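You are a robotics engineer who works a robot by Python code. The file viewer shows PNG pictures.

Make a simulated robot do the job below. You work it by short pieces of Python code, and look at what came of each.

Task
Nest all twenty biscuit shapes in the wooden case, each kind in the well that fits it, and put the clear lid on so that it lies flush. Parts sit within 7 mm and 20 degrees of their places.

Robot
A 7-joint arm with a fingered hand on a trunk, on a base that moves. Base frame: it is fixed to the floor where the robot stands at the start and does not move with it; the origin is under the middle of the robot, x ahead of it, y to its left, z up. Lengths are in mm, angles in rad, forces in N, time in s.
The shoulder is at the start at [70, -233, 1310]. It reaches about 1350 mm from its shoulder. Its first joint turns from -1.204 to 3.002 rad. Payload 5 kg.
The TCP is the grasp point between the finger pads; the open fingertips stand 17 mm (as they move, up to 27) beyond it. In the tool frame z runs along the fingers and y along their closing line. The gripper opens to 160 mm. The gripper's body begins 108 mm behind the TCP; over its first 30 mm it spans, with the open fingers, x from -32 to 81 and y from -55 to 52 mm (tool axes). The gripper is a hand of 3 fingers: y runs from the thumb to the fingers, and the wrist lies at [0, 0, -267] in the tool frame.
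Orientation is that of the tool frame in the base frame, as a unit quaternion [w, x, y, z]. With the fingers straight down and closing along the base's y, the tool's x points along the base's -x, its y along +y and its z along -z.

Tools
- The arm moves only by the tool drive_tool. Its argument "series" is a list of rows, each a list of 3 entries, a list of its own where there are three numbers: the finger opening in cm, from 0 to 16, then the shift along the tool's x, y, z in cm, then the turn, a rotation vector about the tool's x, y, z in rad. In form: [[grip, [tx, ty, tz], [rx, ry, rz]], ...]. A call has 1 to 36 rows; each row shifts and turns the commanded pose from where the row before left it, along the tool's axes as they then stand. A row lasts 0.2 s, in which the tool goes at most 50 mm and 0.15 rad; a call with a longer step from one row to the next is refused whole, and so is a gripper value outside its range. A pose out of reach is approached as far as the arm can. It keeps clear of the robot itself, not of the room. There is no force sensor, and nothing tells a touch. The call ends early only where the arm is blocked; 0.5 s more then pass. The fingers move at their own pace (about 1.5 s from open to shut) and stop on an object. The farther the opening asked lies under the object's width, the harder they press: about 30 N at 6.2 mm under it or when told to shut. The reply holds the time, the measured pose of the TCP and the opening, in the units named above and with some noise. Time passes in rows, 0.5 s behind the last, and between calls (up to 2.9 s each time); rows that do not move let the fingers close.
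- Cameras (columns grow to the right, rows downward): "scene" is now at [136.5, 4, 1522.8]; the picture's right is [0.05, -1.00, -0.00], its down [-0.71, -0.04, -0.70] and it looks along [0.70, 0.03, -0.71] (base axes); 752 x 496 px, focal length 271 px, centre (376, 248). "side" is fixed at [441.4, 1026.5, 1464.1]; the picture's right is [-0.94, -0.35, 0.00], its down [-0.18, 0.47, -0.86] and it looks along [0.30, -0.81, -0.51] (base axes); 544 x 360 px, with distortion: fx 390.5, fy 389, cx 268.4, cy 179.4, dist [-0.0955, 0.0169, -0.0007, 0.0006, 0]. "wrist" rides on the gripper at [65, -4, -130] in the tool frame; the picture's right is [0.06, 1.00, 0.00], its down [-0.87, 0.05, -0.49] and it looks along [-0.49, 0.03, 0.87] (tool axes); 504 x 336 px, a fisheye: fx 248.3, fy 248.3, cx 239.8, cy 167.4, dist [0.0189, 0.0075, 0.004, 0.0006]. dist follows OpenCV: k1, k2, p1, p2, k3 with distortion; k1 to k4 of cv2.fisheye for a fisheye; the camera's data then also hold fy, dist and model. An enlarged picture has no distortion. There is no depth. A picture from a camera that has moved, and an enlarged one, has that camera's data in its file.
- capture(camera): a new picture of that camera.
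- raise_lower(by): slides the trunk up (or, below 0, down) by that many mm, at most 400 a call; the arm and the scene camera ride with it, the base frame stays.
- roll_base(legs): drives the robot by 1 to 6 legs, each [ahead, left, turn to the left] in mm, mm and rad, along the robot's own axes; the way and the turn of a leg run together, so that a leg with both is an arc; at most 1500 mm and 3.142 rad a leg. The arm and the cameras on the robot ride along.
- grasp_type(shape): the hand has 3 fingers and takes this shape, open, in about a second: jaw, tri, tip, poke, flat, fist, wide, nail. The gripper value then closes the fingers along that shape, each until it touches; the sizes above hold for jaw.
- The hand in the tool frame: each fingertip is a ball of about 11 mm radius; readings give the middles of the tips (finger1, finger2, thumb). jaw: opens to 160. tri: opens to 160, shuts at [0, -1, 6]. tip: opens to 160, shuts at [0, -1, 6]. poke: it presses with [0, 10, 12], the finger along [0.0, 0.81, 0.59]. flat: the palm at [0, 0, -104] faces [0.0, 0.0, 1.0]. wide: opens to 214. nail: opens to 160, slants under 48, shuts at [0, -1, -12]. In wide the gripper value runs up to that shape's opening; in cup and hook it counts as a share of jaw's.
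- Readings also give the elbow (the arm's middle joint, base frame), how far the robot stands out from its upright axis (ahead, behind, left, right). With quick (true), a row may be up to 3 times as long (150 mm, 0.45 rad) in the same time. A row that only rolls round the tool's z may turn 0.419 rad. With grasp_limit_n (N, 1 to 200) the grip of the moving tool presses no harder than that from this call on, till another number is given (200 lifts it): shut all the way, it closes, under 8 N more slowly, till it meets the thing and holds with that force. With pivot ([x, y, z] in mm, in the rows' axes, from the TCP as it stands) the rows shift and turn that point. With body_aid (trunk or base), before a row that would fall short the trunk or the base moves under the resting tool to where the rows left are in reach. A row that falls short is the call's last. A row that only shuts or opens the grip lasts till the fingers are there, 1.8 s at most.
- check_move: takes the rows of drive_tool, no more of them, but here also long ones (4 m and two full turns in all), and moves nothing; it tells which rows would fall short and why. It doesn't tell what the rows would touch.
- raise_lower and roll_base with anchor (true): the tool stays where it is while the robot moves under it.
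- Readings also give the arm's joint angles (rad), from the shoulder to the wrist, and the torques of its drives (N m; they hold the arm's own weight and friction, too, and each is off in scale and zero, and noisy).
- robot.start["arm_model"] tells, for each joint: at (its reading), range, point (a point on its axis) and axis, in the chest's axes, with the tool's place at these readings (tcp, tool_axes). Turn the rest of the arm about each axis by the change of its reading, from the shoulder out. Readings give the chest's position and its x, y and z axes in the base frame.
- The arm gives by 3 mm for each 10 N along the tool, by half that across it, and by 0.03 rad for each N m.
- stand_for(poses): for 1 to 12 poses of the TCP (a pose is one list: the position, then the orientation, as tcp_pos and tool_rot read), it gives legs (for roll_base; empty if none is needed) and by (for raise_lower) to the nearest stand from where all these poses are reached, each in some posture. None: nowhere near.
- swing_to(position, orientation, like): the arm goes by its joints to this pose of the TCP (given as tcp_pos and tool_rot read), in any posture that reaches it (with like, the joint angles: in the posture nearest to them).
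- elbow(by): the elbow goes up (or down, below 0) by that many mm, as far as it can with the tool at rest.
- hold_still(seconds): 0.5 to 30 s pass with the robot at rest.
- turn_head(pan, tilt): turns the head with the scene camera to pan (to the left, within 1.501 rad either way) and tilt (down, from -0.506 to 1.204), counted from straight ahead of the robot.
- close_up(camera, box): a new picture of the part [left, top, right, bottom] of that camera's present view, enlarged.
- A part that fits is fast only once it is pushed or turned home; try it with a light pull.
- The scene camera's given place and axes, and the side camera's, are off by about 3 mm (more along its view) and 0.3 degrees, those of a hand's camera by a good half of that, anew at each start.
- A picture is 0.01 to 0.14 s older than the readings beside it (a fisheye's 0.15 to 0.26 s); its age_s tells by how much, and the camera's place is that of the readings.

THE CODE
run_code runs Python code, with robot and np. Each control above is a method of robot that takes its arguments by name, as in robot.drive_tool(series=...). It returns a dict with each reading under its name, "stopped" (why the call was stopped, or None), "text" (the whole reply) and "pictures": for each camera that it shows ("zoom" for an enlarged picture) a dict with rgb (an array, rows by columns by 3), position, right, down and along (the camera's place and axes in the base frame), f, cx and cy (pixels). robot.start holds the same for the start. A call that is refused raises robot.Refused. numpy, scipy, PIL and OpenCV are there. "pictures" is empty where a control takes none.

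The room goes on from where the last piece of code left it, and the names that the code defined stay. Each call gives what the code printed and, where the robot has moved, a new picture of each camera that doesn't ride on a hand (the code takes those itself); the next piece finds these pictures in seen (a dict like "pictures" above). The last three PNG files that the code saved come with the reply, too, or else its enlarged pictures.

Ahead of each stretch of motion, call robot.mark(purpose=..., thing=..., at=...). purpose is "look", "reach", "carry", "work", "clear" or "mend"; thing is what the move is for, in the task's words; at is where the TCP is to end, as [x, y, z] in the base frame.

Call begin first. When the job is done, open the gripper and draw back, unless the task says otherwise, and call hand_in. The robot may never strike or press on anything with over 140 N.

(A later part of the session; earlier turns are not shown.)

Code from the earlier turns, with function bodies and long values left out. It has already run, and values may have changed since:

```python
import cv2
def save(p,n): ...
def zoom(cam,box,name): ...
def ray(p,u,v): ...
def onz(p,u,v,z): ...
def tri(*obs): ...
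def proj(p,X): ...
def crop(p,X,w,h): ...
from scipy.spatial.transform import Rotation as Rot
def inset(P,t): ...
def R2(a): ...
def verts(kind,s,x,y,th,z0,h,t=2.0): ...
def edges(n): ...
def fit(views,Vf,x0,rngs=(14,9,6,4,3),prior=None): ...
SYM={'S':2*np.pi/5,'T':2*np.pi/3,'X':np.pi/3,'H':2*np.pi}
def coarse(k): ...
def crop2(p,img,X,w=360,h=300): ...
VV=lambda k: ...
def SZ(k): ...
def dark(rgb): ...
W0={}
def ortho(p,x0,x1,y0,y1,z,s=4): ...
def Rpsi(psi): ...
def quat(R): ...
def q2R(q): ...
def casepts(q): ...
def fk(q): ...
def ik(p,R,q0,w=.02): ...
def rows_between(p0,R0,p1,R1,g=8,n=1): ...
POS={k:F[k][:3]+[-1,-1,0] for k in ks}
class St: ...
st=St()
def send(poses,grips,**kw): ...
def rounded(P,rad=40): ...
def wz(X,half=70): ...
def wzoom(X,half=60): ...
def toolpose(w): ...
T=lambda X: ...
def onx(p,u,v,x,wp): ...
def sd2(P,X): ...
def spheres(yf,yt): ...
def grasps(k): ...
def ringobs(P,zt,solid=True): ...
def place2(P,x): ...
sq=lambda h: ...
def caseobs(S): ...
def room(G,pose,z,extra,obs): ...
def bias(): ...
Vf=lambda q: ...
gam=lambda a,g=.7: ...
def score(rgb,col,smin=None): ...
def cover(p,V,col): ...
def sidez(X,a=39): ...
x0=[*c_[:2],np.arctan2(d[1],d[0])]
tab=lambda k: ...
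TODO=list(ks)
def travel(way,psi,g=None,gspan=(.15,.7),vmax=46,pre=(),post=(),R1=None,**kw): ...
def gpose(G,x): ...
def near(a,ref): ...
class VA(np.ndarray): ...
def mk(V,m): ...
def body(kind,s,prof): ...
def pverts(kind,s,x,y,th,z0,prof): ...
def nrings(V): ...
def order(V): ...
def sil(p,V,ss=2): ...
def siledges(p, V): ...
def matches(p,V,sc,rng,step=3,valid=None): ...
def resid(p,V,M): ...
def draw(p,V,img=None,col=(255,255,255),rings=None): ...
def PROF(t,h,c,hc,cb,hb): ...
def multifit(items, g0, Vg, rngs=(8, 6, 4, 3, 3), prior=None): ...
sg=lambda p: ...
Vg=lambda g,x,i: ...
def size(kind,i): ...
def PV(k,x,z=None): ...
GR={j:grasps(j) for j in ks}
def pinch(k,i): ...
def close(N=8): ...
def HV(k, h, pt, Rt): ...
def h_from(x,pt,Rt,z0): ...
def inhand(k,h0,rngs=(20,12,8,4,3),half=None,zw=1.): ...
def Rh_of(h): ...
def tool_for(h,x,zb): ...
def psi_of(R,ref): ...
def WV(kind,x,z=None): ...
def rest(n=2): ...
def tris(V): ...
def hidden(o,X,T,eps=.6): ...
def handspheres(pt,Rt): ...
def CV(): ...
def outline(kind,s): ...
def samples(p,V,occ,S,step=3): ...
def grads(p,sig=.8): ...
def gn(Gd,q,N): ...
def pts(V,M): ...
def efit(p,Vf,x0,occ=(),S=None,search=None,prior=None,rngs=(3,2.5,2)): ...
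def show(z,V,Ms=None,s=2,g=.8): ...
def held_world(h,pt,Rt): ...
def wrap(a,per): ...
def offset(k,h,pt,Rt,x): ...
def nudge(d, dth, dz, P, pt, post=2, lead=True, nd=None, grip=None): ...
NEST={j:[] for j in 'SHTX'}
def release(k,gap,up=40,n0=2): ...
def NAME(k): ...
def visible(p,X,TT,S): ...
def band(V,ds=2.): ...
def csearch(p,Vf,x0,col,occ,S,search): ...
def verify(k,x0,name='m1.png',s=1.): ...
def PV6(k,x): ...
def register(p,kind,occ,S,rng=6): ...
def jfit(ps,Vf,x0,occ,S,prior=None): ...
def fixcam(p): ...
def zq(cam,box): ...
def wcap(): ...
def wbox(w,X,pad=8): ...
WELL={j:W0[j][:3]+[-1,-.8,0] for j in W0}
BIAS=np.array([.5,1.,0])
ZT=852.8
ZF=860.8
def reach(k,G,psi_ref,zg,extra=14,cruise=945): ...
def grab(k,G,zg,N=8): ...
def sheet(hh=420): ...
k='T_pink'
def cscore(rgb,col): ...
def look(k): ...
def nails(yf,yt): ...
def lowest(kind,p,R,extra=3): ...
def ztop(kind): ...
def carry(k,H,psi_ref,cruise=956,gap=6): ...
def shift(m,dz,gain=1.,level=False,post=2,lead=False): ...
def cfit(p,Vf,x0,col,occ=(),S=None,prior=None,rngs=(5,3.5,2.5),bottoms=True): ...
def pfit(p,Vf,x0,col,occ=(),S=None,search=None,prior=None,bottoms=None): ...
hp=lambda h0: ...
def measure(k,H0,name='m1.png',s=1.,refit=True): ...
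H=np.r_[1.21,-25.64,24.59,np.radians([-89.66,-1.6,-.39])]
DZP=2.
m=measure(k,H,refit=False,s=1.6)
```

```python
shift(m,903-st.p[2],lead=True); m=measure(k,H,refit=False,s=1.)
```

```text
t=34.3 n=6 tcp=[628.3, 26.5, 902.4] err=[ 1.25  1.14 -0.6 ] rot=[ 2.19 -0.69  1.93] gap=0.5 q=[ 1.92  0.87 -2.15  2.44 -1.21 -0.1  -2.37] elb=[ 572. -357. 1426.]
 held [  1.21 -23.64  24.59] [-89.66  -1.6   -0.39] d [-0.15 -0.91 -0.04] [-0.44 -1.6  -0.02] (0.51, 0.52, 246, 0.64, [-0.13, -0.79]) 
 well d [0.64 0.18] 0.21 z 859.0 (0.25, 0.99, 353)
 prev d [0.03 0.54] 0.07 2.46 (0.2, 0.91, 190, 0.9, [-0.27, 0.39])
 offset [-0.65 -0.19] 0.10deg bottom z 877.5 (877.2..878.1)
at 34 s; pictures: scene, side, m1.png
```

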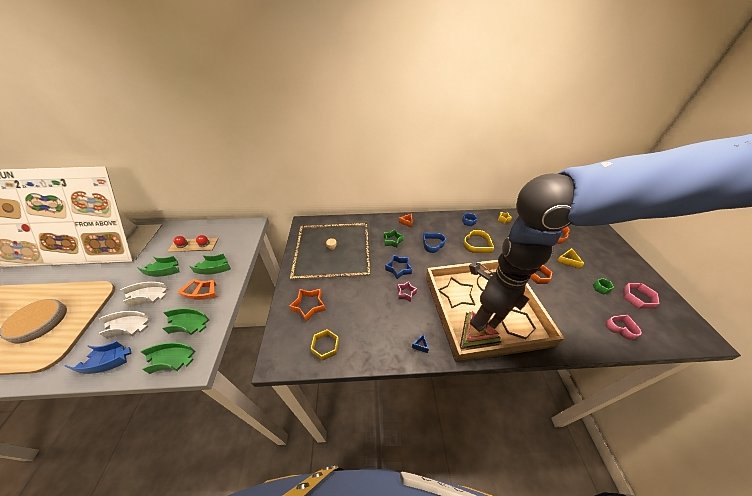

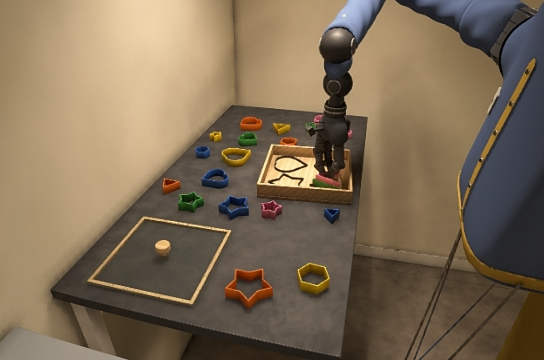

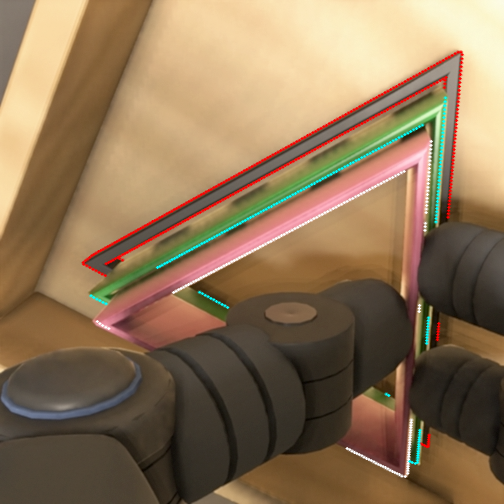

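```python
def release(k,gap,up=40,n0=2):
    robot.mark(purpose='clear',thing=NAME(k),at=list(st.p+[0,0,up])); g=round(gap/10,2)
    poses=[(st.p,st.R)]*n0+[(st.p+[0,0,up*f],st.R) for f in (.2,.6,.9,1)]+[(st.p+[0,0,up],st.R)]
    return send(poses,[g]*len(poses))
def verify(k,x0,name='m1.png',s=1.,fixed=True):
    kind=k[0]; w=wcap(); pt,Rt=toolpose(w); z=wbox(w,np.vstack([np.asarray(WV(kind,WELL[kind])),np.asarray(PV(k,x0,ZF))])); S=handspheres(pt,Rt)
    others=[PV(j,POS[j],ZF) for j in NEST[kind] if j!=k]
    xw,i2,M2=efit(z,lambda x:WV(kind,x,x[3]),[*WELL[kind],ZF],occ=others+[PV(k,x0,ZF),CV()],S=S,search={0:(4,.2),1:(4,.2)},prior=lambda x:[(x[3]-ZF)*3,(x[2]-WELL[kind][2])*100])
    sh=np.r_[xw[:3]-WELL[kind]]; others=[PV(j,POS[j]+sh,xw[3]) for j in NEST[kind] if j!=k]
    x,i1,M1=pfit(z,lambda x:PV(k,x,x[3]),[*(x0+sh),xw[3]+DZP],k[2:],occ=others+[WV(kind,xw,xw[3]),CV()],S=S,search={0:(2.5,.2),1:(2.5,.2),2:(.06,.01)},prior=lambda x:[(x[3]-xw[3]-DZP)*1.5])
    print(' well d',sh[:2],xw[3].round(1),i2,'\n piece-well',x[:2]-xw[:2],np.degrees(wrap(x[2]-xw[2],SYM[kind])).round(2),'dz',round(x[3]-xw[3],2),i1)
    st.dbg=[show(z,[PV(k,x,x[3]),WV(kind,xw,xw[3])],[M1,M2],s)]
    if fixed: st.dbg.append(gam(sidez([*WELL[kind][:2],878],27)['rgb']))
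    sheet(int(420*s)); POS[k]=x[:3]-sh
    if k not in NEST[kind]: NEST[kind].append(k)
    if k in TODO: TODO.remove(k)
    return x[3]-xw[3],i1
release(k,12); verify(k,POS['T_green'],s=1.3)
```

```text
t=36.7 n=7 tcp=[628.2, 26.2, 943.5] err=[1.15 0.84 0.5 ] rot=[ 2.19 -0.69  1.93] gap=11.6 q=[ 1.99  0.88 -2.12  2.46 -1.24 -0.02 -2.35] elb=[ 557. -362. 1448.]
 well d [ 0.55 -0.39] 860.2 (0.23, 0.99, 433) 
 piece-well [-0.5   0.05] -0.36 dz 3.41 (0.25, 0.65, 359, 0.69, [0.06, 0.42])
at 37 s; pictures: scene, side, m1.png
```

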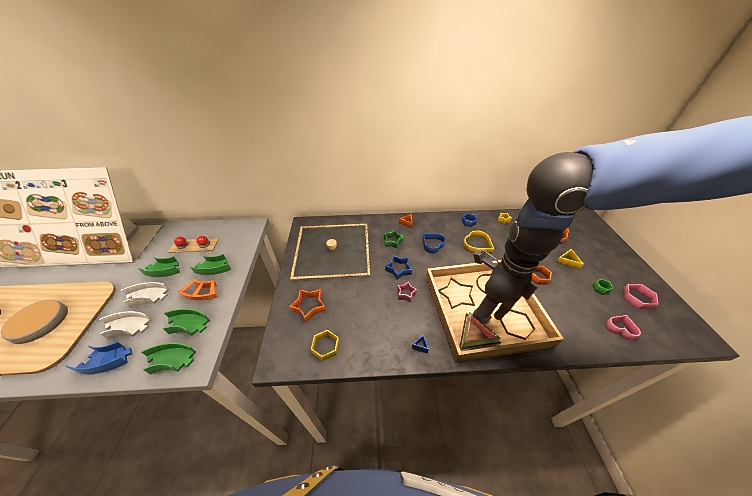

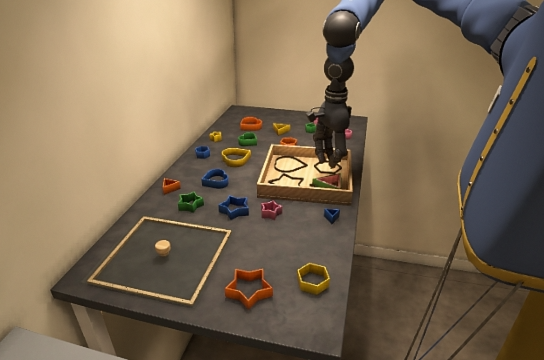

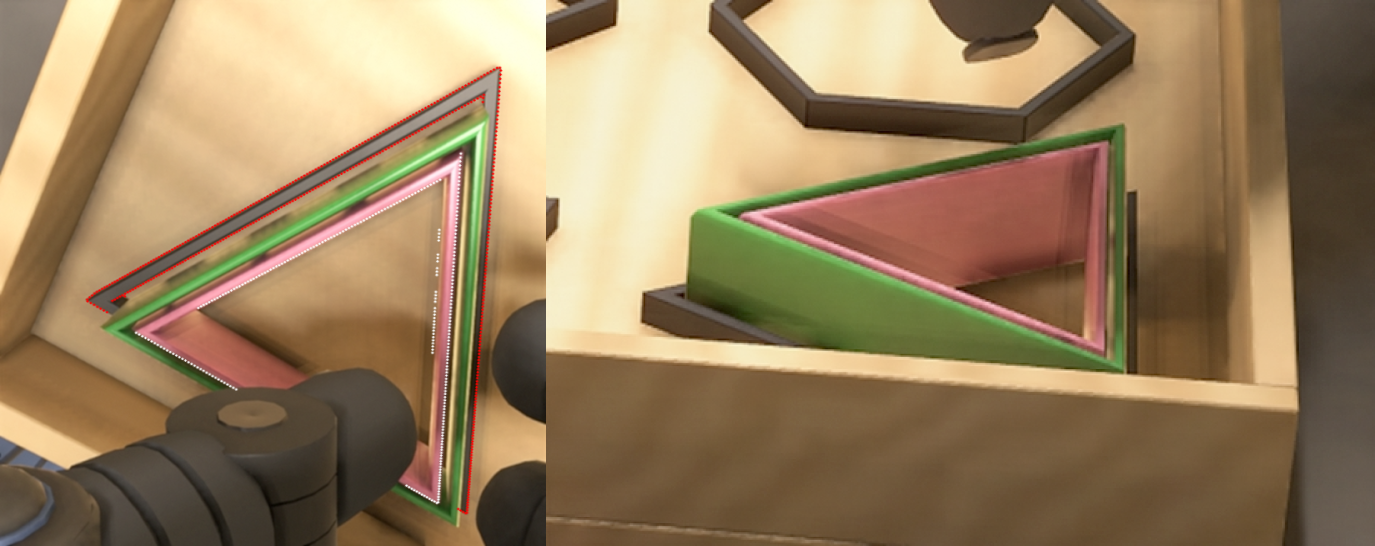

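```python
DZP=2.5; ZF=861.; CH=np.array([135,282.5,1311])
def q7c(p):
    q,e=ik(np.array(p,float)-CH,Rpsi(1.),np.r_[2.,.8,-2.15,2.2,-1.2,0,0],w=.1); return q[6]+1.,q,fk(q)[3][3]+CH
Q7={}
for j in TODO:
    c_,q_,el=q7c([*POS[j][:2],900]); Q7[j]=c_; print(j,round(c_,2),el.round(),end=' | ')
for j in 'SHTX': Q7[j]=q7c([*WELL[j][:2],910])[0]; print(j,round(Q7[j],2),end=' ')
print('\ncheck',q7c([627,-240,922])[0],q7c([629,26,900])[0])
def lowest(kind,p,R,extra=3,tips=None):
    if tips is None: f=np.array(st.r['fingertips']); tips=f[:2,1].mean(),-f[2,1]
    yf,yt=tips; S=np.vstack([g_(yf+e,yt+e) for e in(0,extra) for g_ in(spheres,nails)]); X=S[:,:3]@R.T; X[:,:2]+=p[:2]; zmin=ZF-(X[:,2]-S[:,3]).min()
    rings=[(place2(inset(outline(j[0],SZ(j)),1.5),POS[j]),.7,ZF+27) for kk in 'SHTX' for j in NEST[kk]]+[(place2(inset(outline(j,W0[j][5:]),1.5),WELL[j]),1.5,ZF+7) for j in 'SHTX']
    for P,hw,zt in rings:
        d=np.maximum(np.abs(sd2(P,X))-hw-.5,0); ok=d<S[:,3]
        if ok.any(): zmin=max(zmin,(zt+np.sqrt(S[ok,3]**2-d[ok]**2)-X[ok,2]).max())
    return zmin
k='T_yellow'
for G in [pinch(k,2)]+GR[k]:
    c,psi=gpose(G,WELL['T']); print(round(np.degrees(psi)),lowest('T',c,Rpsi(psi),3,(G['yf'],G['yt'])).round(1),round(room(G,WELL['T'],906,3,[caseobs]),1))
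```

```text
S_orange 1.92 [ 742.  117. 1448.] | S_blue 1.46 [ 718. -131. 1440.] | S_green 1.24 [ 739.  -69. 1424.] | S_pink 1.61 [ 704. -164. 1446.] | S_yellow 0.47 [ 685. -229. 1379.] | H_yellow 0.89 [ 647. -279. 1411.] | H_orange 0.29 [ 604. -337. 1377.] | H_blue 1.11 [ 696. -192. 1422.] | H_green 0.62 [ 602. -336. 1397.] | H_pink 0.48 [ 260. -510. 1312.] | T_yellow 0.44 [ 498. -423. 1383.] | T_blue 1.9 [ 697. -175. 1451.] | T_orange 0.99 [ 747.  -51. 1402.] | X_pink 0.22 [ 339. -495. 1343.] | X_yellow 2.17 [ 741.   95. 1461.] | X_orange 0.74 [ 487. -428. 1391.] | X_green 0.4 [ 386. -480. 1360.] | X_blue 0.7 [ 703. -191. 1394.] | S 1.37 H 1.09 T 1.53 X 1.18 
check 0.755819391554654 1.4504813696247538
221 908.7 37.1
-79 907.3 4.1
41 907.5 4.7
161 907.5 4.8
at 37 s; pictures: none, as the robot has not moved
```

```python
def choose(k,psi_ref,Gs=None,minroom=6):
    best=None
    for G in (Gs or GR[k]):
        rm=room(G,POS[k],879,7,tab(k)); psi=near(gpose(G,POS[k])[1],Q7[k])
        if abs(Q7[k]-psi)>2.75 or rm<minroom: continue
        cost=abs(psi-psi_ref)+abs(psi-st.psi)
        if best is None or cost<best[0]: best=(cost,G,psi,rm)
    print(' choose',k,round(np.degrees(best[2])),'room',round(best[3])); return best[1],best[2]
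k='T_yellow'; G,psi=choose(k,2.81); reach(k,G,psi,879.8); H=grab(k,G,879.8,8)
```

```text
choose T_yellow 126 room 30
 t=40.2 n=16 tcp=[890.9, -319.1, 921.5] err=[ 0.61  1.69 -0.3 ] rot=[-3.57  1.81  2.  ] gap=58.0 q=[ 1.95  1.06 -2.19  1.55 -1.28  0.18 -1.74] elb=[ 486. -420. 1395.]
 look T_yellow [ 897.3  -315.27    1.68  848.54] d [3.48 2.31] 0.2 (0.3, 0.79, 605, 0.61, [-0.96, 0.93])
 t=42.9 n=8 tcp=[893.8, -318.5, 878.8] err=[ 1.6   0.43 -1.  ] rot=[-3.57  1.81  1.45] gap=38.3 q=[ 1.88  1.05 -2.19  1.53 -1.23  0.16 -1.74] elb=[ 498. -419. 1380.]
 tips [[14.9, 31.2, 7.5], [-14.5, 26.6, 6.9], [0.3, -34.3, 4.9]] expected gap 45.0
 inhand [ 0.96 -4.31 25.99] [-29.55  -0.63  -0.7 ] d [ 0.96 -0.56 -1.01] [ 0.45 -0.63 -0.7 ] (0.24, 0.83, 571, 0.64, [0.06, -0.26])
at 43 s; pictures: scene, side, m1.png
```

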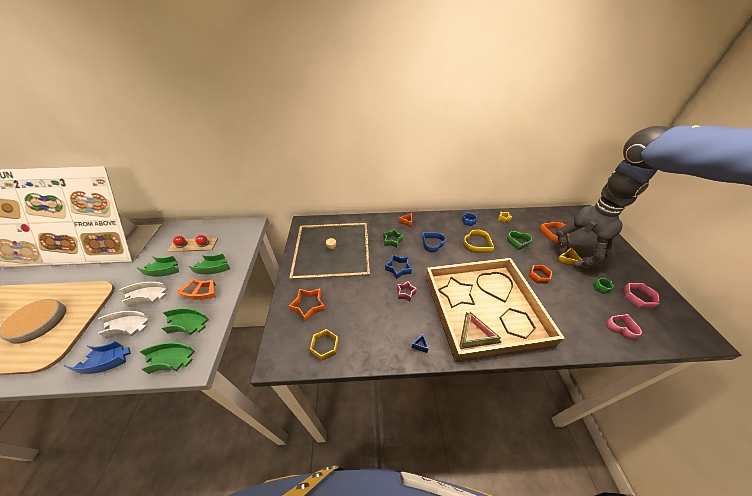

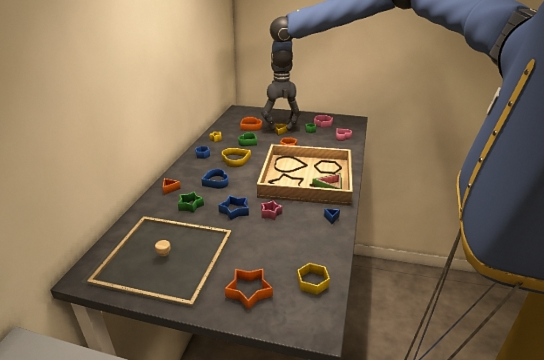

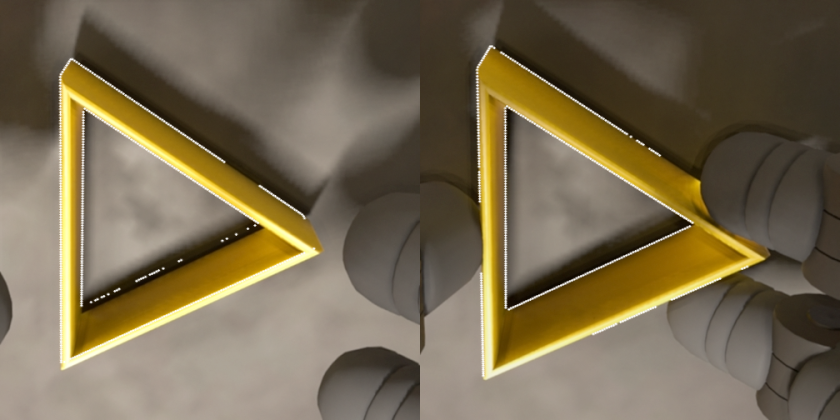

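```python
carry(k,H,2.81,gap=9); m=measure(k,H,s=1.6); print(st.r['fingertips'],lowest('T',st.p,st.R))
```

```text
t=46.4 n=16 tcp=[610.1, 42.6, 921.4] err=[-0.1   2.64 -0.59] rot=[1.02 5.91 2.24] gap=38.2 q=[ 1.92  0.87 -2.09  2.48 -1.25 -0.05 -1.26] elb=[ 572. -351. 1423.]
 held [ 1.05 -3.65 26.03] [-29.16  -1.05  -0.43] d [0.09 0.66 0.04] [ 0.39 -0.41  0.26] (0.26, 0.89, 439, 0.63, [-0.01, 0.13]) 
 well d [1.52 0.02] 0.06 z 861.0 (0.14, 0.92, 313)
 prev d [ 0.36 -1.29] -0.1 2.48 (0.43, 0.49, 157, 0.45, [-0.59, -0.22])
 offset [ 2.3 -0.4] -0.56deg bottom z 895.9 (895.2..896.8)
[[14.7, 28.8, 5.6], [-14.8, 27.3, 6.1], [0.2, -32.0, 5.4]] 908.9543318163292
at 46 s; pictures: scene, side, m1.png
```

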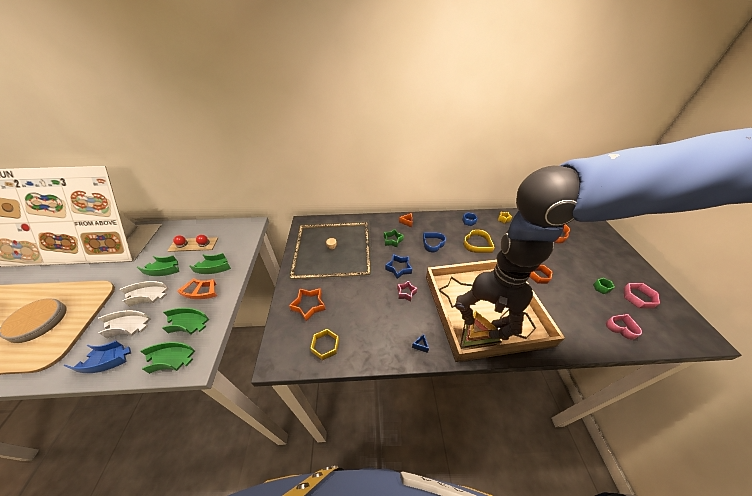

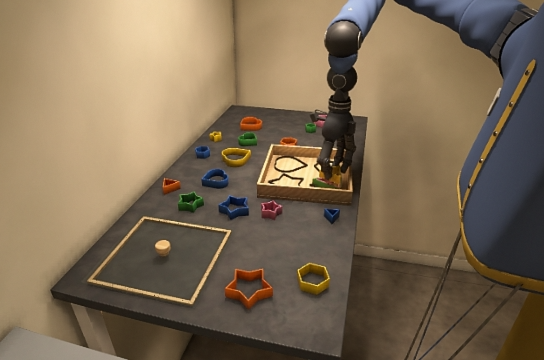

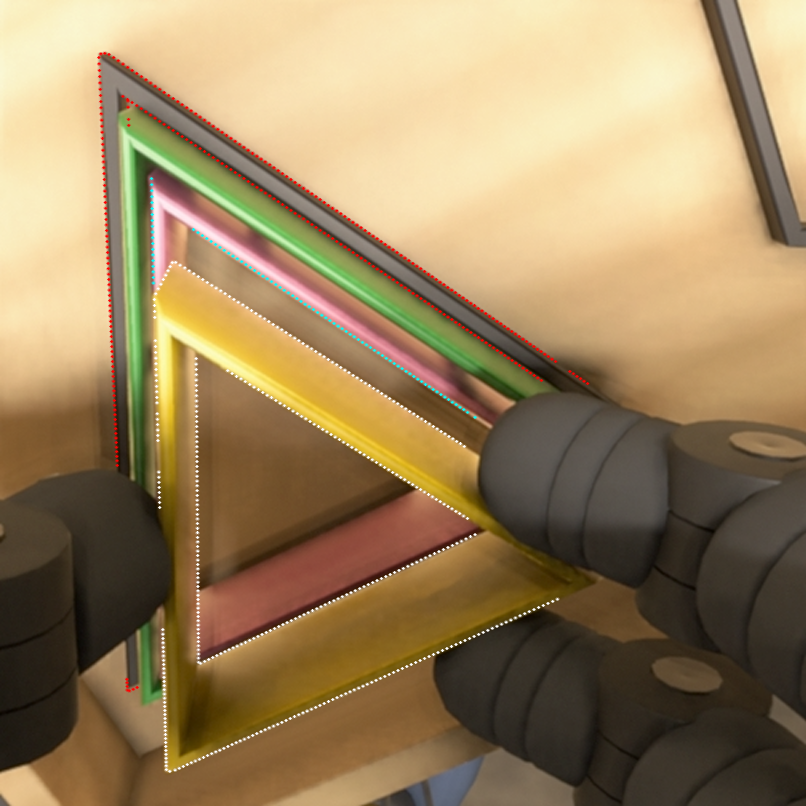

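```python
DZP=2.; H=m['h']
shift(m,(m['x'][3]+26+2)-m['P'][2],level=True); m=measure(k,H,refit=False,s=1.3)
```

```text
t=47.3 n=4 tcp=[613.2, 41.9, 916.2] err=[ 0.88  1.85 -1.31] rot=[5.7  6.   3.77] gap=38.2 q=[ 1.91  0.85 -2.09  2.47 -1.25 -0.07 -1.24] elb=[ 580. -351. 1420.]
 held [ 1.05 -3.65 26.03] [-29.16  -1.05  -0.43] d [0.01 0.41 0.09] [0.23 0.73 0.1 ] (0.38, 0.52, 374, 0.63, [-0.07, 0.92]) 
 well d [1.87 0.32] 0.09 z 861.0 (0.16, 0.9, 315)
 prev d [ 0.47 -0.81] -0.88 1.98 (0.57, 0.39, 167, 0.71, [-0.31, 0.06])
 offset [-0.47 -0.09] -0.83deg bottom z 891.9 (891.7..892.1)
at 47 s; pictures: scene, side, m1.png
```

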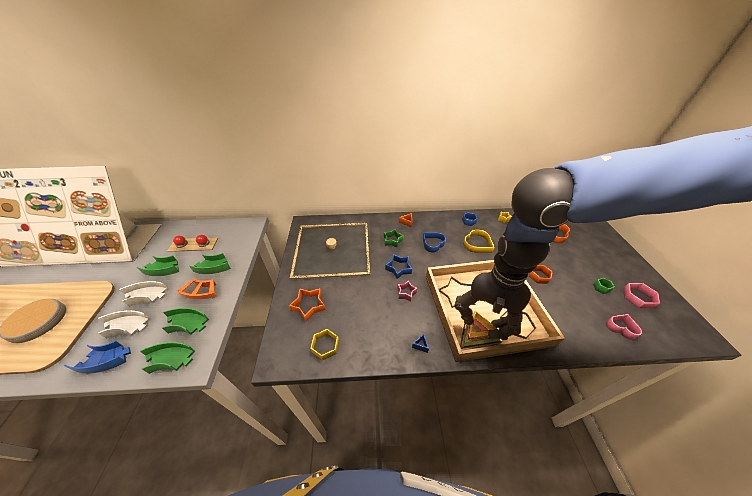

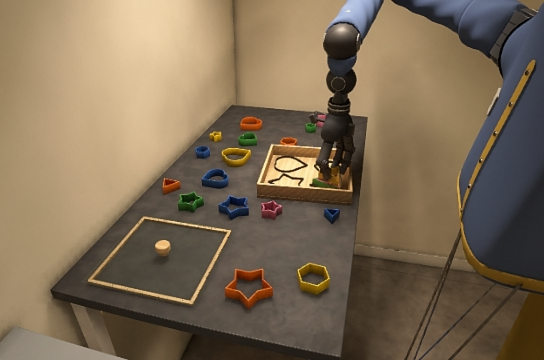

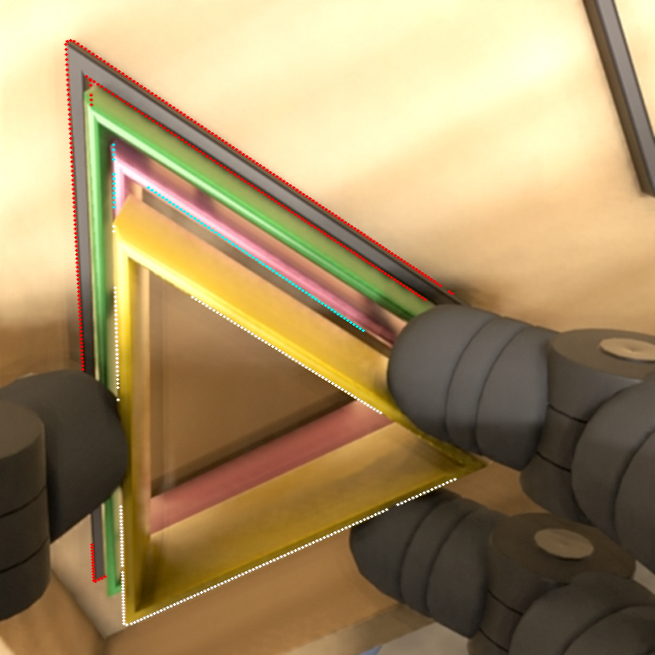

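```python
m['dth']*=.45
shift(m,907.3-st.p[2],lead=True); m=measure(k,H,refit=False,s=1.); print(st.r['fingertips'],st.r['joint torques'])
```

```text
t=48.6 n=6 tcp=[613.1, 40.8, 907.1] err=[ 1.27  0.83 -0.2 ] rot=[-2.84  3.39  2.05] gap=38.2 q=[ 1.9   0.84 -2.11  2.47 -1.25 -0.09 -1.23] elb=[ 586. -341. 1421.]
 held [ 1.05 -3.65 26.03] [-29.16  -1.05  -0.43] d [0.17 0.75 0.05] [0.47 1.85 0.06] (0.18, 0.57, 372, 0.63, [0.09, 1.03]) 
 well d [1.83 0.24] 0.09 z 861.2 (0.17, 0.91, 322)
 prev d [ 0.83 -0.78] -1.55 1.97 (0.61, 0.35, 215, 0.65, [-0.29, 0.25])
 offset [-0.08 -0.53] -1.01deg bottom z 880.6 (880.6..880.6)
[[14.7, 28.8, 5.6], [-14.8, 27.3, 6.1], [0.2, -32.0, 5.4]] [35.93, -8.52, 15.78, 1.53, 0.19, -0.49, -0.3]
at 49 s; pictures: scene, side, m1.png
```

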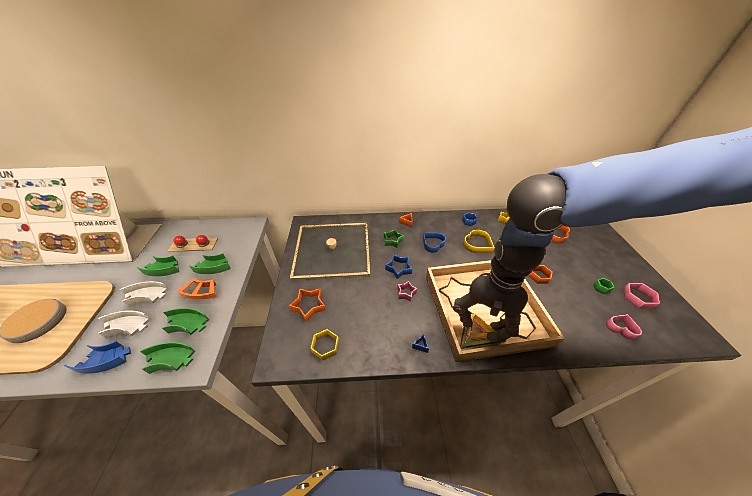

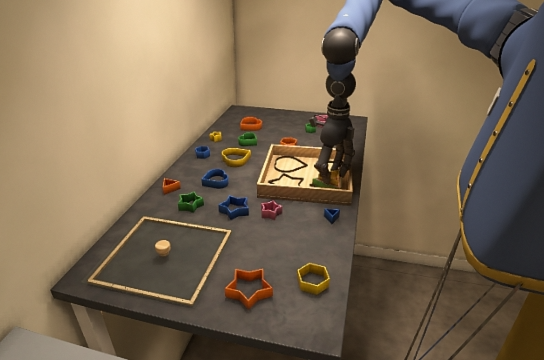

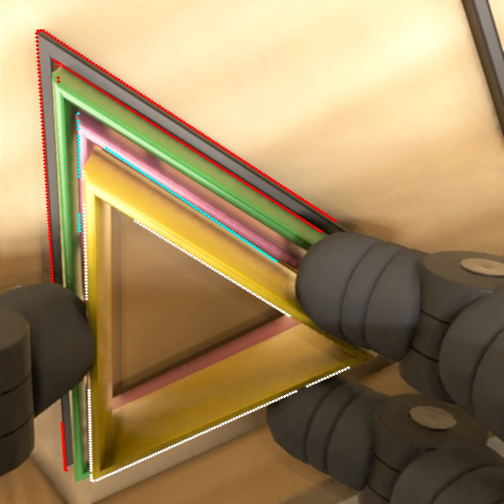

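```python
release(k,47); verify(k,POS['T_pink'],s=1.)
```

```text
t=50.8 n=7 tcp=[613.1, 40.8, 946.5] err=[ 1.27  0.83 -0.8 ] rot=[-1.24  1.08  4.05] gap=47.0 q=[ 1.96  0.85 -2.07  2.49 -1.27 -0.   -1.21] elb=[ 572. -348. 1446.]
 well d [1.11 0.89] 860.9 (0.12, 0.85, 388) 
 piece-well [ 0.12 -3.07] -1.31 dz 3.66 (0.21, 0.56, 379, 0.65, [0.23, -0.72])
at 51 s; pictures: scene, side, m1.png
```

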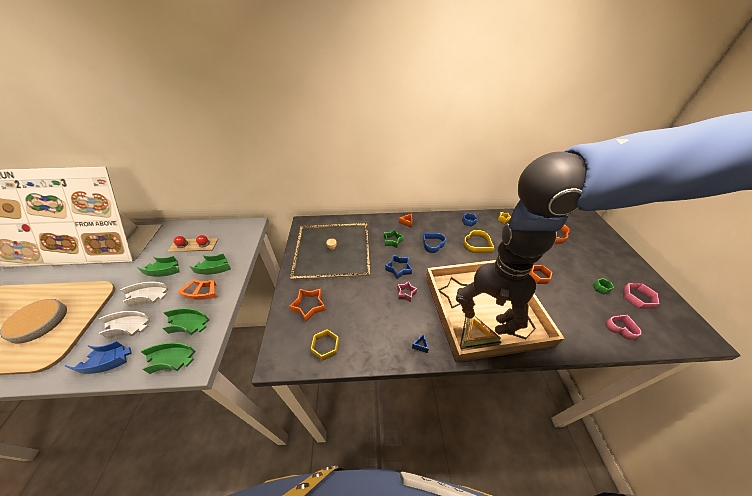

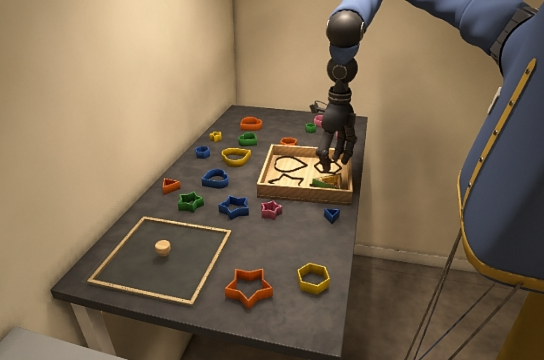

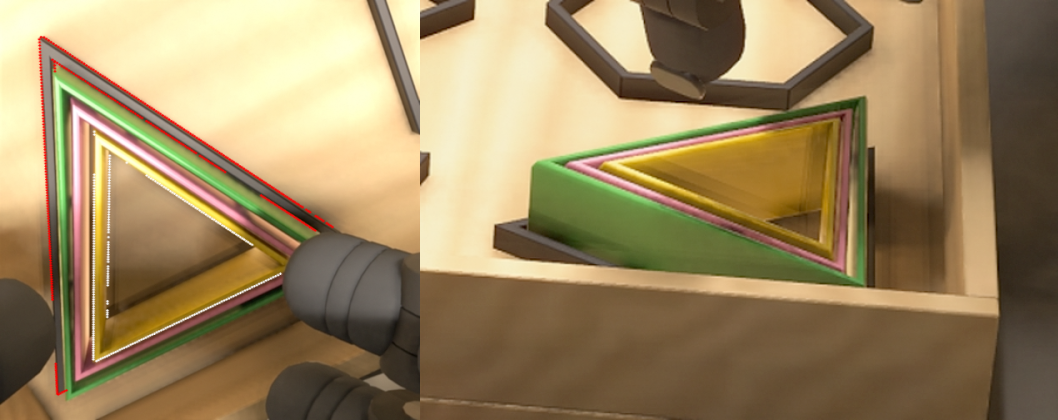

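```python
def verify(k,x0,s=1.,fixed=True,keep=False):
    kind=k[0]; w=wcap(); pt,Rt=toolpose(w); z=wbox(w,np.vstack([np.asarray(WV(kind,WELL[kind])),np.asarray(PV(k,x0,ZF))])); S=handspheres(pt,Rt)
    others=[PV(j,POS[j],ZF) for j in NEST[kind] if j!=k]
    xw,i2,M2=efit(z,lambda x:WV(kind,x,x[3]),[*WELL[kind],ZF],occ=others+[PV(k,x0,ZF),CV()],S=S,search={0:(4,.2),1:(4,.2)},prior=lambda x:[(x[3]-ZF)*3,(x[2]-WELL[kind][2])*100])
    sh=np.r_[xw[:3]-WELL[kind]]; occ=[PV(j,POS[j]+sh,xw[3]) for j in NEST[kind] if j!=k]+[WV(kind,xw,xw[3]),CV()]
    x,i1,M1=pfit(z,lambda x:PV(k,x,x[3]),[*(x0+sh),xw[3]+DZP],k[2:],occ=occ,S=S,search={0:(3,.2),1:(3,.2),2:(.08,.01)},prior=lambda x:[(x[3]-xw[3]-DZP)*1.]); dz=x[3]-xw[3]
    x,i1b,M1=cfit(z,lambda x:PV(k,x,x[3]),x,k[2:],occ,S,prior=lambda x:[(x[3]-xw[3]-DZP)*30],rngs=(3,2.5),bottoms=False)
    print(' verify: well d',sh[:2],xw[3].round(1),i2,'piece-well',x[:2]-xw[:2],np.degrees(wrap(x[2]-xw[2],SYM[kind])).round(2),'dz',round(dz,1),i1[:4])
    st.dbg=(st.dbg if keep else [])+[show(z,[PV(k,x,x[3]),WV(kind,xw,xw[3])],[M1,M2],s)]
    if fixed: st.dbg.append(gam(sidez([*WELL[kind][:2],878],27)['rgb'][:,60:-60]))
    sheet(int(380*s)); POS[k]=x[:3]-sh
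    if k not in NEST[kind]: NEST[kind].append(k)
    if k in TODO: TODO.remove(k)
    if i1[3]<.45 or dz>6.5: raise RuntimeError('check the seat')
def measure(k,H0,name='m1.png',s=1.,refit=True):
    kind=k[0]; w=wcap(); pt,Rt=toolpose(w); prev=NEST[kind][-1] if NEST[kind] else None
    z=wbox(w,np.vstack([np.asarray(HV(k,H0,pt,Rt)),np.asarray(WV(kind,WELL[kind]))]),6); S=handspheres(pt,Rt)
    if refit: h,i1,M1=pfit(z,lambda h:HV(k,h,pt,Rt),H0,k[2:],S=S,search={0:(2,.2),1:(2,.2),3:(.04,.008)},prior=lambda h:np.r_[(h[2]-H0[2])*5,(h[4:]-H0[4:])*120]); h2=h
    else:
        h=H0; h2,i1,M1=pfit(z,lambda h:HV(k,h,pt,Rt),H0,k[2:],S=S,search={0:(2,.2),1:(2,.2),3:(.03,.01)},prior=lambda h:np.r_[(h[2]-H0[2])*6,(h[4:]-H0[4:])*2000],bottoms=False)
    Vh=HV(k,h,pt,Rt); nest=[PV(j,POS[j],ZF) for j in NEST[kind]]
    xw,i3,M3=efit(z,lambda x:WV(kind,x,x[3]),[*WELL[kind],ZF],occ=[Vh,CV()]+nest,S=S,search={0:(4,.2),1:(4,.2),2:(.015,.005)},prior=lambda x:[(x[3]-ZF)*3,(x[2]-WELL[kind][2])*100])
    sh=np.r_[xw[:3]-WELL[kind]]; Vs=[Vh,WV(kind,xw,xw[3])]; Ms=[M1,M3]; x=xw; i2=i3
    print(' held d',h2[:3]-H0[:3],np.degrees(h2[3:]-H0[3:]),i1[:4],'| well d',sh[:2],xw[3].round(1),i3,end='')
    if prev:
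        x0=POS[prev]+sh; occ=[Vh,CV(),Vs[1]]+[PV(j,POS[j]+sh,xw[3]) for j in NEST[kind][:-1]]; x=np.r_[x0,xw[3]+DZP]
        try:
            x,i2,M2=pfit(z,lambda x:PV(prev,x,x[3]),x,prev[2:],occ=occ,S=S,search={0:(1.4,.2),1:(1.4,.2)},prior=lambda x:[(x[3]-xw[3]-DZP)*30,(x[0]-x0[0])*8,(x[1]-x0[1])*8,(x[2]-x0[2])*600])
            print(' | prev d',x[:2]-x0[:2],np.degrees(x[2]-x0[2]).round(2),i2[:4],end=''); Vs.append(PV(prev,x,x[3]));Ms.append(M2)
        except (ValueError,IndexError,ZeroDivisionError,cv2.error): print(' | prev hidden',end='')
    print(); img=show(z,Vs,Ms,s)
    if name: save(img,name)
    d,dth,P,zl=offset(k,h,pt,Rt,x)
    return dict(h=h,h2=h2,x=x,xw=xw,d=d,dth=dth,P=P,zl=zl,pt=pt,Rt=Rt,z=z,i1=i1,i2=i2,i3=i3,sh=sh,img=img)
def send(poses,grips,**kw):
    rows=[];p,R=st.p,st.R
    for (p1,R1),g in zip(poses,grips):
        rv=Rot.from_matrix(R.T@R1).as_rotvec(); rv[np.abs(rv)<1e-7]=0
        rows.append([float(g),[float(a) for a in R.T@(p1-p)/10],[float(a) for a in rv]]); p,R=np.array(p1,float),R1
    r=robot.drive_tool(series=rows,**kw); st.p,st.R,st.g,st.r=p,R,grips[-1],r; q=r['joint angles']
    print(f" t={r['clock']} n={len(rows)} z={p[2]:.1f} err={(np.array(r['tcp_pos'])-p).round(1)} gap={r['finger_gap']} q4,5,7={q[3]:.2f},{q[4]:.2f},{q[6]:.2f} elb_y={r['elbow'][1]:.0f}")
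    if r['stopped'] or 'short' in r['text']: print('STOPPED',r['text']); raise RuntimeError('stopped')
    return r
def align(k):
    kind=k[0]; m=measure(k,st.H,name=None); st.H=m['h']; st.dbg=st.dbg[-1:]+[m['img']]; st.m=m; sheet(380)
    if m['i1'][1]<.5 or m['i3'][1]<.6 or np.linalg.norm(m['d'])>7: raise RuntimeError('doubtful measure')
    shift(m,(m['x'][3]+ztop(kind)+2.2)-m['P'][2],level=True); st.m=m=measure(k,st.H,refit=False,name=None)
    if np.linalg.norm(m['d'])>1.3 or abs(m['dth'])>.025:
        shift(m,-.7); st.m=m=measure(k,st.H,refit=False,name=None)
    return m
def slipped(m): return np.linalg.norm(m['h2'][:2]-m['h'][:2])>1.8 or abs(m['h2'][2]-m['h'][2])>2.2 or m['i1'][3]<.4
def insertA(k,m):
    kind=k[0]; cen=m['xw'][:2]-m['x'][:2]; zl=lowest(kind,st.p+np.r_[m['d']+BIAS[:2],0],st.R)-.3
    shift(m,zl-st.p[2],lead=np.linalg.norm(m['d'])>.3); st.m=m=measure(k,st.H,refit=False,name=None); st.dbg=st.dbg[-1:]+[m['img']]; sheet(380)
    if slipped(m): raise RuntimeError('slip')
    cen=m['xw'][:2]-m['P'][:2]; x0=np.r_[WELL[kind][:2]-cen,m['x'][2]-m['dth']-m['sh'][2]]
    if np.linalg.norm(cen)>1.8:
        send([(st.p+np.r_[cen*f,0],st.R) for f in(.5,1)],[st.g]*2); x0[:2]+=cen
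    return x0
verify('T_yellow',POS['T_yellow'],fixed=False)
k='T_orange'; G,psi=choose(k,2.81); reach(k,G,psi,881.5,extra=12); st.H=grab(k,G,881.5,8)
carry(k,st.H,2.81,gap=9); m=align(k); x0=insertA(k,m)
release(k,st.r['finger_gap']+9); verify(k,x0,keep=True)
```

```text
verify: well d [1.11 0.89] 860.9 (0.12, 0.84, 388) piece-well [-0.14 -2.99] -1.33 dz 3.7 (0.2, 0.56, 379, 0.69)
 choose T_orange 120 room 35
 t=54.5 n=15 z=923.5 err=[ 0.6  3.4 -0.2] gap=45.3 q4,5,7=1.23,-1.24,-1.11 elb_y=-57
 look T_orange [1067.78  206.37    1.57  852.93] d [2.72 1.09] 0.2 (0.18, 0.72, 559, 0.72, [-0.09, 0.03])
 t=57.2 n=8 z=881.5 err=[ 1.1  1.2 -1. ] gap=26.0 q4,5,7=1.21,-1.21,-1.12 elb_y=-57
 tips [[15.1, 18.8, 6.9], [-14.9, 23.0, 5.9], [0.4, -30.0, 4.7]] expected gap 33.0
 inhand [-0.19 -3.86 28.1 ] [-29.21  -0.43  -0.79] d [-0.19 -2.11 -0.6 ] [ 0.79 -0.43 -0.79] (0.33, 0.54, 492, 0.64, [-0.09, -0.01])
Traceback (most recent call last):
  File "code57", line 62, in <module>
    k='T_orange'; G,psi=choose(k,2.81); reach(k,G,psi,881.5,extra=12); st.H=grab(k,G,881.5,8)
                                                                            ~~~~^^^^^^^^^^^^^
  File "code40", line 31, in grab
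    if info[3]<.5 or abs(r['finger_gap']-G['gap'])>7: raise RuntimeError('grasp doubtful')
                                                      ^^^^^^^^^^^^^^^^^^^^^^^^^^^^^^^^^^^^
RuntimeError: grasp doubtful
at 57 s; pictures: scene, side, m1.png
```

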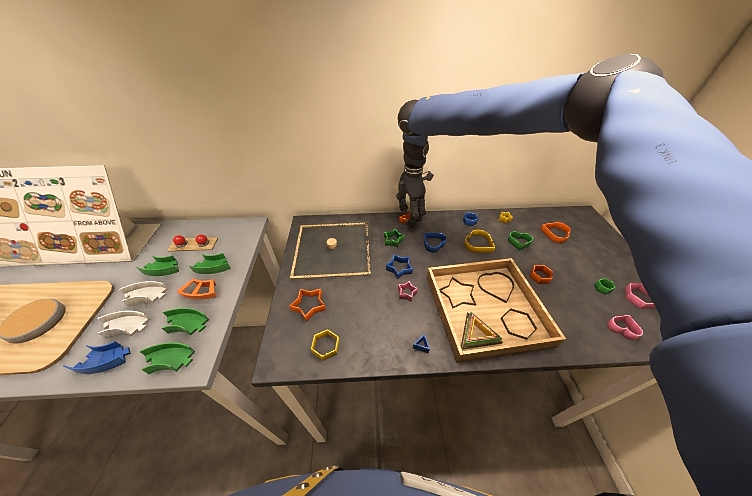

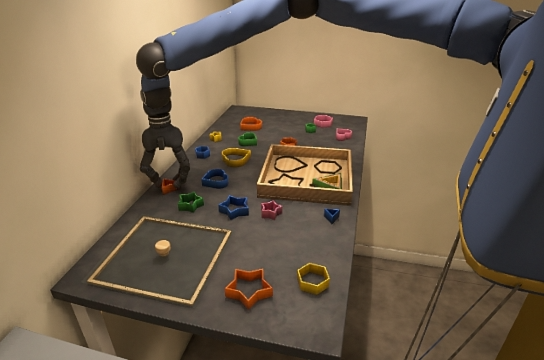

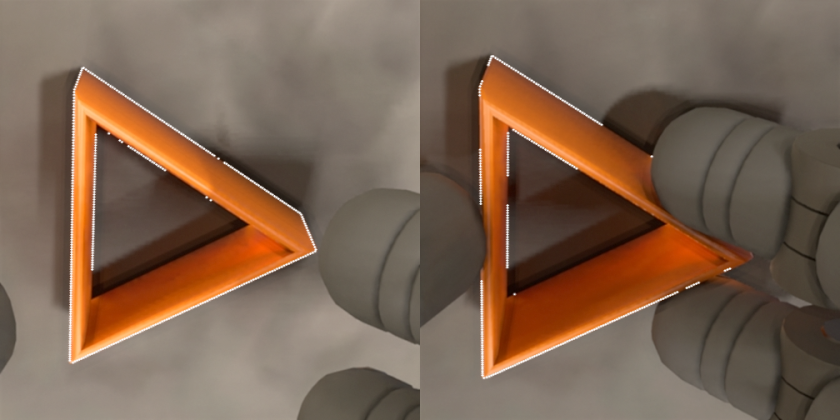

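```python
sc=seen['scene']; zb=zq('scene',[215,290,305,350]); zb2=zq('side',[60,300,200,360])
save(np.hstack([cv2.resize(gam(zb['rgb'],.6),(564,372)),cv2.resize(gam(zb2['rgb'],.6),(564,372))]),'m2.png')
def cscore(rgb,col):
    im=cv2.GaussianBlur(rgb.astype(np.float32)/255,(0,0),.7); S=im.sum(2)+.06; R,G,B=[im[...,i]/S for i in range(3)]; c=lambda a,lo,hi:np.clip((a-lo)/(hi-lo),0,1)
    hue=(G-B)/(np.abs(R-B)+1e-3); sat=(R-B)/(R+1e-3)
    if col=='green': s=c(G-R,-.01,.06)*c(G-B,.0,.05)
    if col=='blue': s=c(B-R,.0,.08)*c(B-G,-.02,.03)
    if col=='pink': s=c(R-G,.04,.09)*c(B-G,-.04,-.01)*c(im[...,0],.22,.36)
    if col=='yellow': s=c(sat,.45,.62)*c(hue,.56,.68)*c(-hue,-1.15,-1.)*c(im[...,0],.14,.26)
    if col=='orange': s=c(sat,.50,.68)*c(-hue,-.60,-.50)*c(hue,.0,.12)*c(im[...,0],.18,.32)
    return cv2.morphologyEx(s.astype(np.float32),cv2.MORPH_CLOSE,cv2.getStructuringElement(cv2.MORPH_ELLIPSE,(7,7)))
def grab(k,G,zg,N=8):
    x,pt,Rt=look(k); POS[k]=x; c,psi=gpose(G,x); dpsi=wrap(psi-psi_of(Rt,psi),2*np.pi); d=c-pt[:2]; p0=st.p.copy(); R1=Rot.from_euler('z',dpsi).as_matrix()@st.R; st.psi+=dpsi
    poses=[(np.r_[p0[:2]+d*a,p0[2]+(zg-p0[2])*f],R1) for a,f in((.7,.2),(1,.52),(1,.8),(1,.95),(1,1),(1,1),(1,1),(1,1))]
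    r=send(poses,[st.g]*6+[0.,0.],grasp_limit_n=N)
    w=wcap(); pt2,Rt2=toolpose(w); S=handspheres(pt2,Rt2)
    h0=h_from(x,np.r_[c,zg-.8],Rpsi(psi),ZT); z=wbox(w,np.asarray(HV(k,h0,pt2,Rt2)),12)
    h,info,M=pfit(z,lambda h:HV(k,h,pt2,Rt2),h0,k[2:],S=S,search={0:(4,.3),1:(4,.3),3:(.1,.015)},prior=lambda h:np.r_[(h[2]-h0[2])*5,(h[4:]-h0[4:])*120])
    print(' inhand',h[:3],np.degrees(h[3:]),'d',h[:3]-h0[:3],np.degrees(h[3]-h0[3]).round(1),info[:4],'gap exp',round(G['gap'])); st.dbg.append(show(z,[HV(k,h,pt2,Rt2)],[M],1.)); sheet(); st.H=h
    if info[3]<.5 or abs(r['finger_gap']-G['gap'])>11: raise RuntimeError('grasp doubtful')
    return h
st.H=np.r_[-.19,-3.86,28.1,np.radians([-29.21,-.43,-.79])]
carry(k,st.H,2.81,gap=9); m=align(k); x0=insertA(k,m)
release(k,st.r['finger_gap']+9); verify(k,x0,keep=True)
```

```text
t=61.4 n=16 z=924.1 err=[ 2.7  1.6 -0.2] gap=24.8 q4,5,7=2.47,-1.25,-1.24 elb_y=-355
 held d [ 0.61 -0.62 -1.41] [0.09 0.83 0.18] (0.56, 0.49, 345, 0.41) | well d [2.63 1.28] 860.9 (0.09, 0.78, 325) | prev d [0.45 0.04] 1.13 (0.52, 0.54, 118, 0.6)
 offset [ 0.34 -0.46] 1.03deg bottom z 897.4 (897.0..897.7)
Traceback (most recent call last):
  File "code58", line 24, in <module>
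    carry(k,st.H,2.81,gap=9); m=align(k); x0=insertA(k,m)
                                ~~~~~^^^
  File "code57", line 47, in align
    if m['i1'][1]<.5 or m['i3'][1]<.6 or np.linalg.norm(m['d'])>7: raise RuntimeError('doubtful measure')
                                                                   ^^^^^^^^^^^^^^^^^^^^^^^^^^^^^^^^^^^^^^
RuntimeError: doubtful measure
at 61 s; pictures: scene, side, m2.png, m1.png
```

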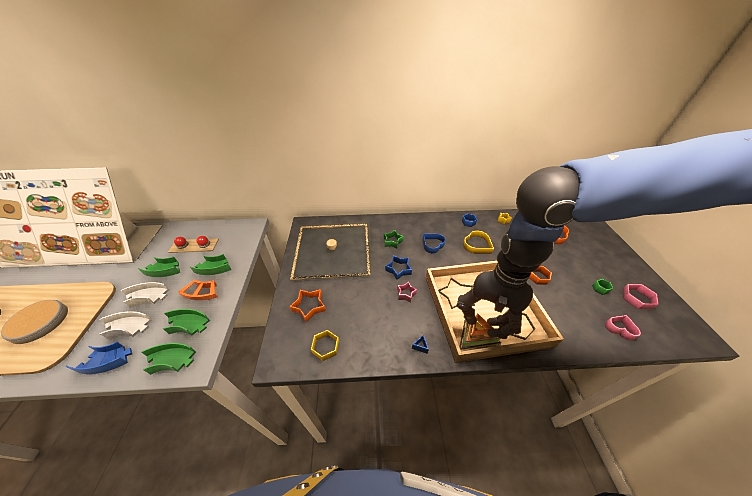

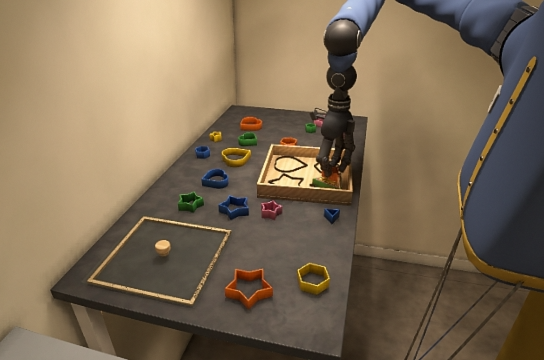

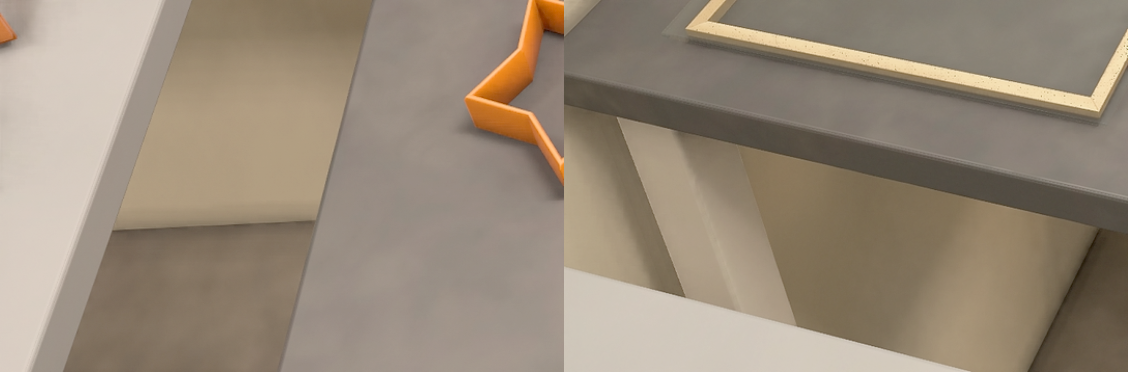

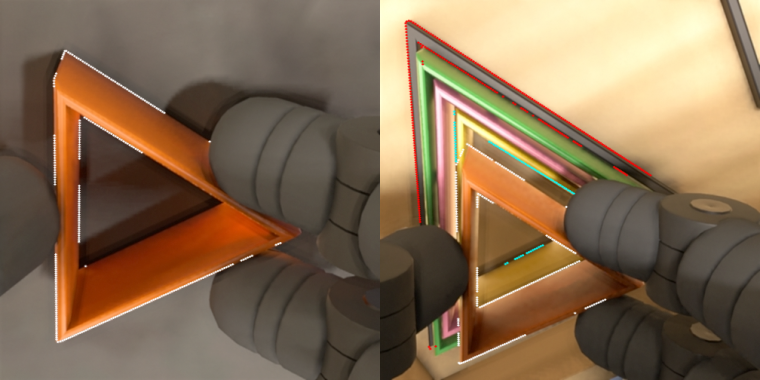

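```python
print([onz(zb,u*752/564,v*496/372,0) for u,v in((115,230),(314,221))])
w=wcap(); pt,Rt=toolpose(w); S=handspheres(pt,Rt); H0=np.r_[-.19,-3.86,28.1,np.radians([-29.21,-.43,-.79])]
z=wbox(w,np.asarray(HV(k,H0,pt,Rt)),16)
h,i1,M1=efit(z,lambda h:HV(k,h,pt,Rt),st.H,S=S,prior=lambda h:np.r_[(h[2]-H0[2])*5,(h[4:]-H0[4:])*120],rngs=(4,3,2.5)); print(h[:3]-H0[:3],np.degrees(h[3:]-H0[3:]),i1)
im=np.hstack([show(z,[HV(k,h,pt,Rt),HV(k,H0,pt,Rt)],[M1,M1],1.6),cv2.resize(np.dstack([(cscore(z['rgb'],c_)*255).astype(np.uint8) for c_ in('orange','yellow','pink')]),None,fx=1.6,fy=1.6)]); save(im,'m1.png')
```

```text
[array([1042. , 1203.8,    0. ]), array([1061.16, 1010.7 ,    0.  ])]
[ 0.75 -0.67 -2.17] [-0.32  0.92 -0.25] (0.57, 0.66, 448)
at 61 s; pictures: m1.png
```

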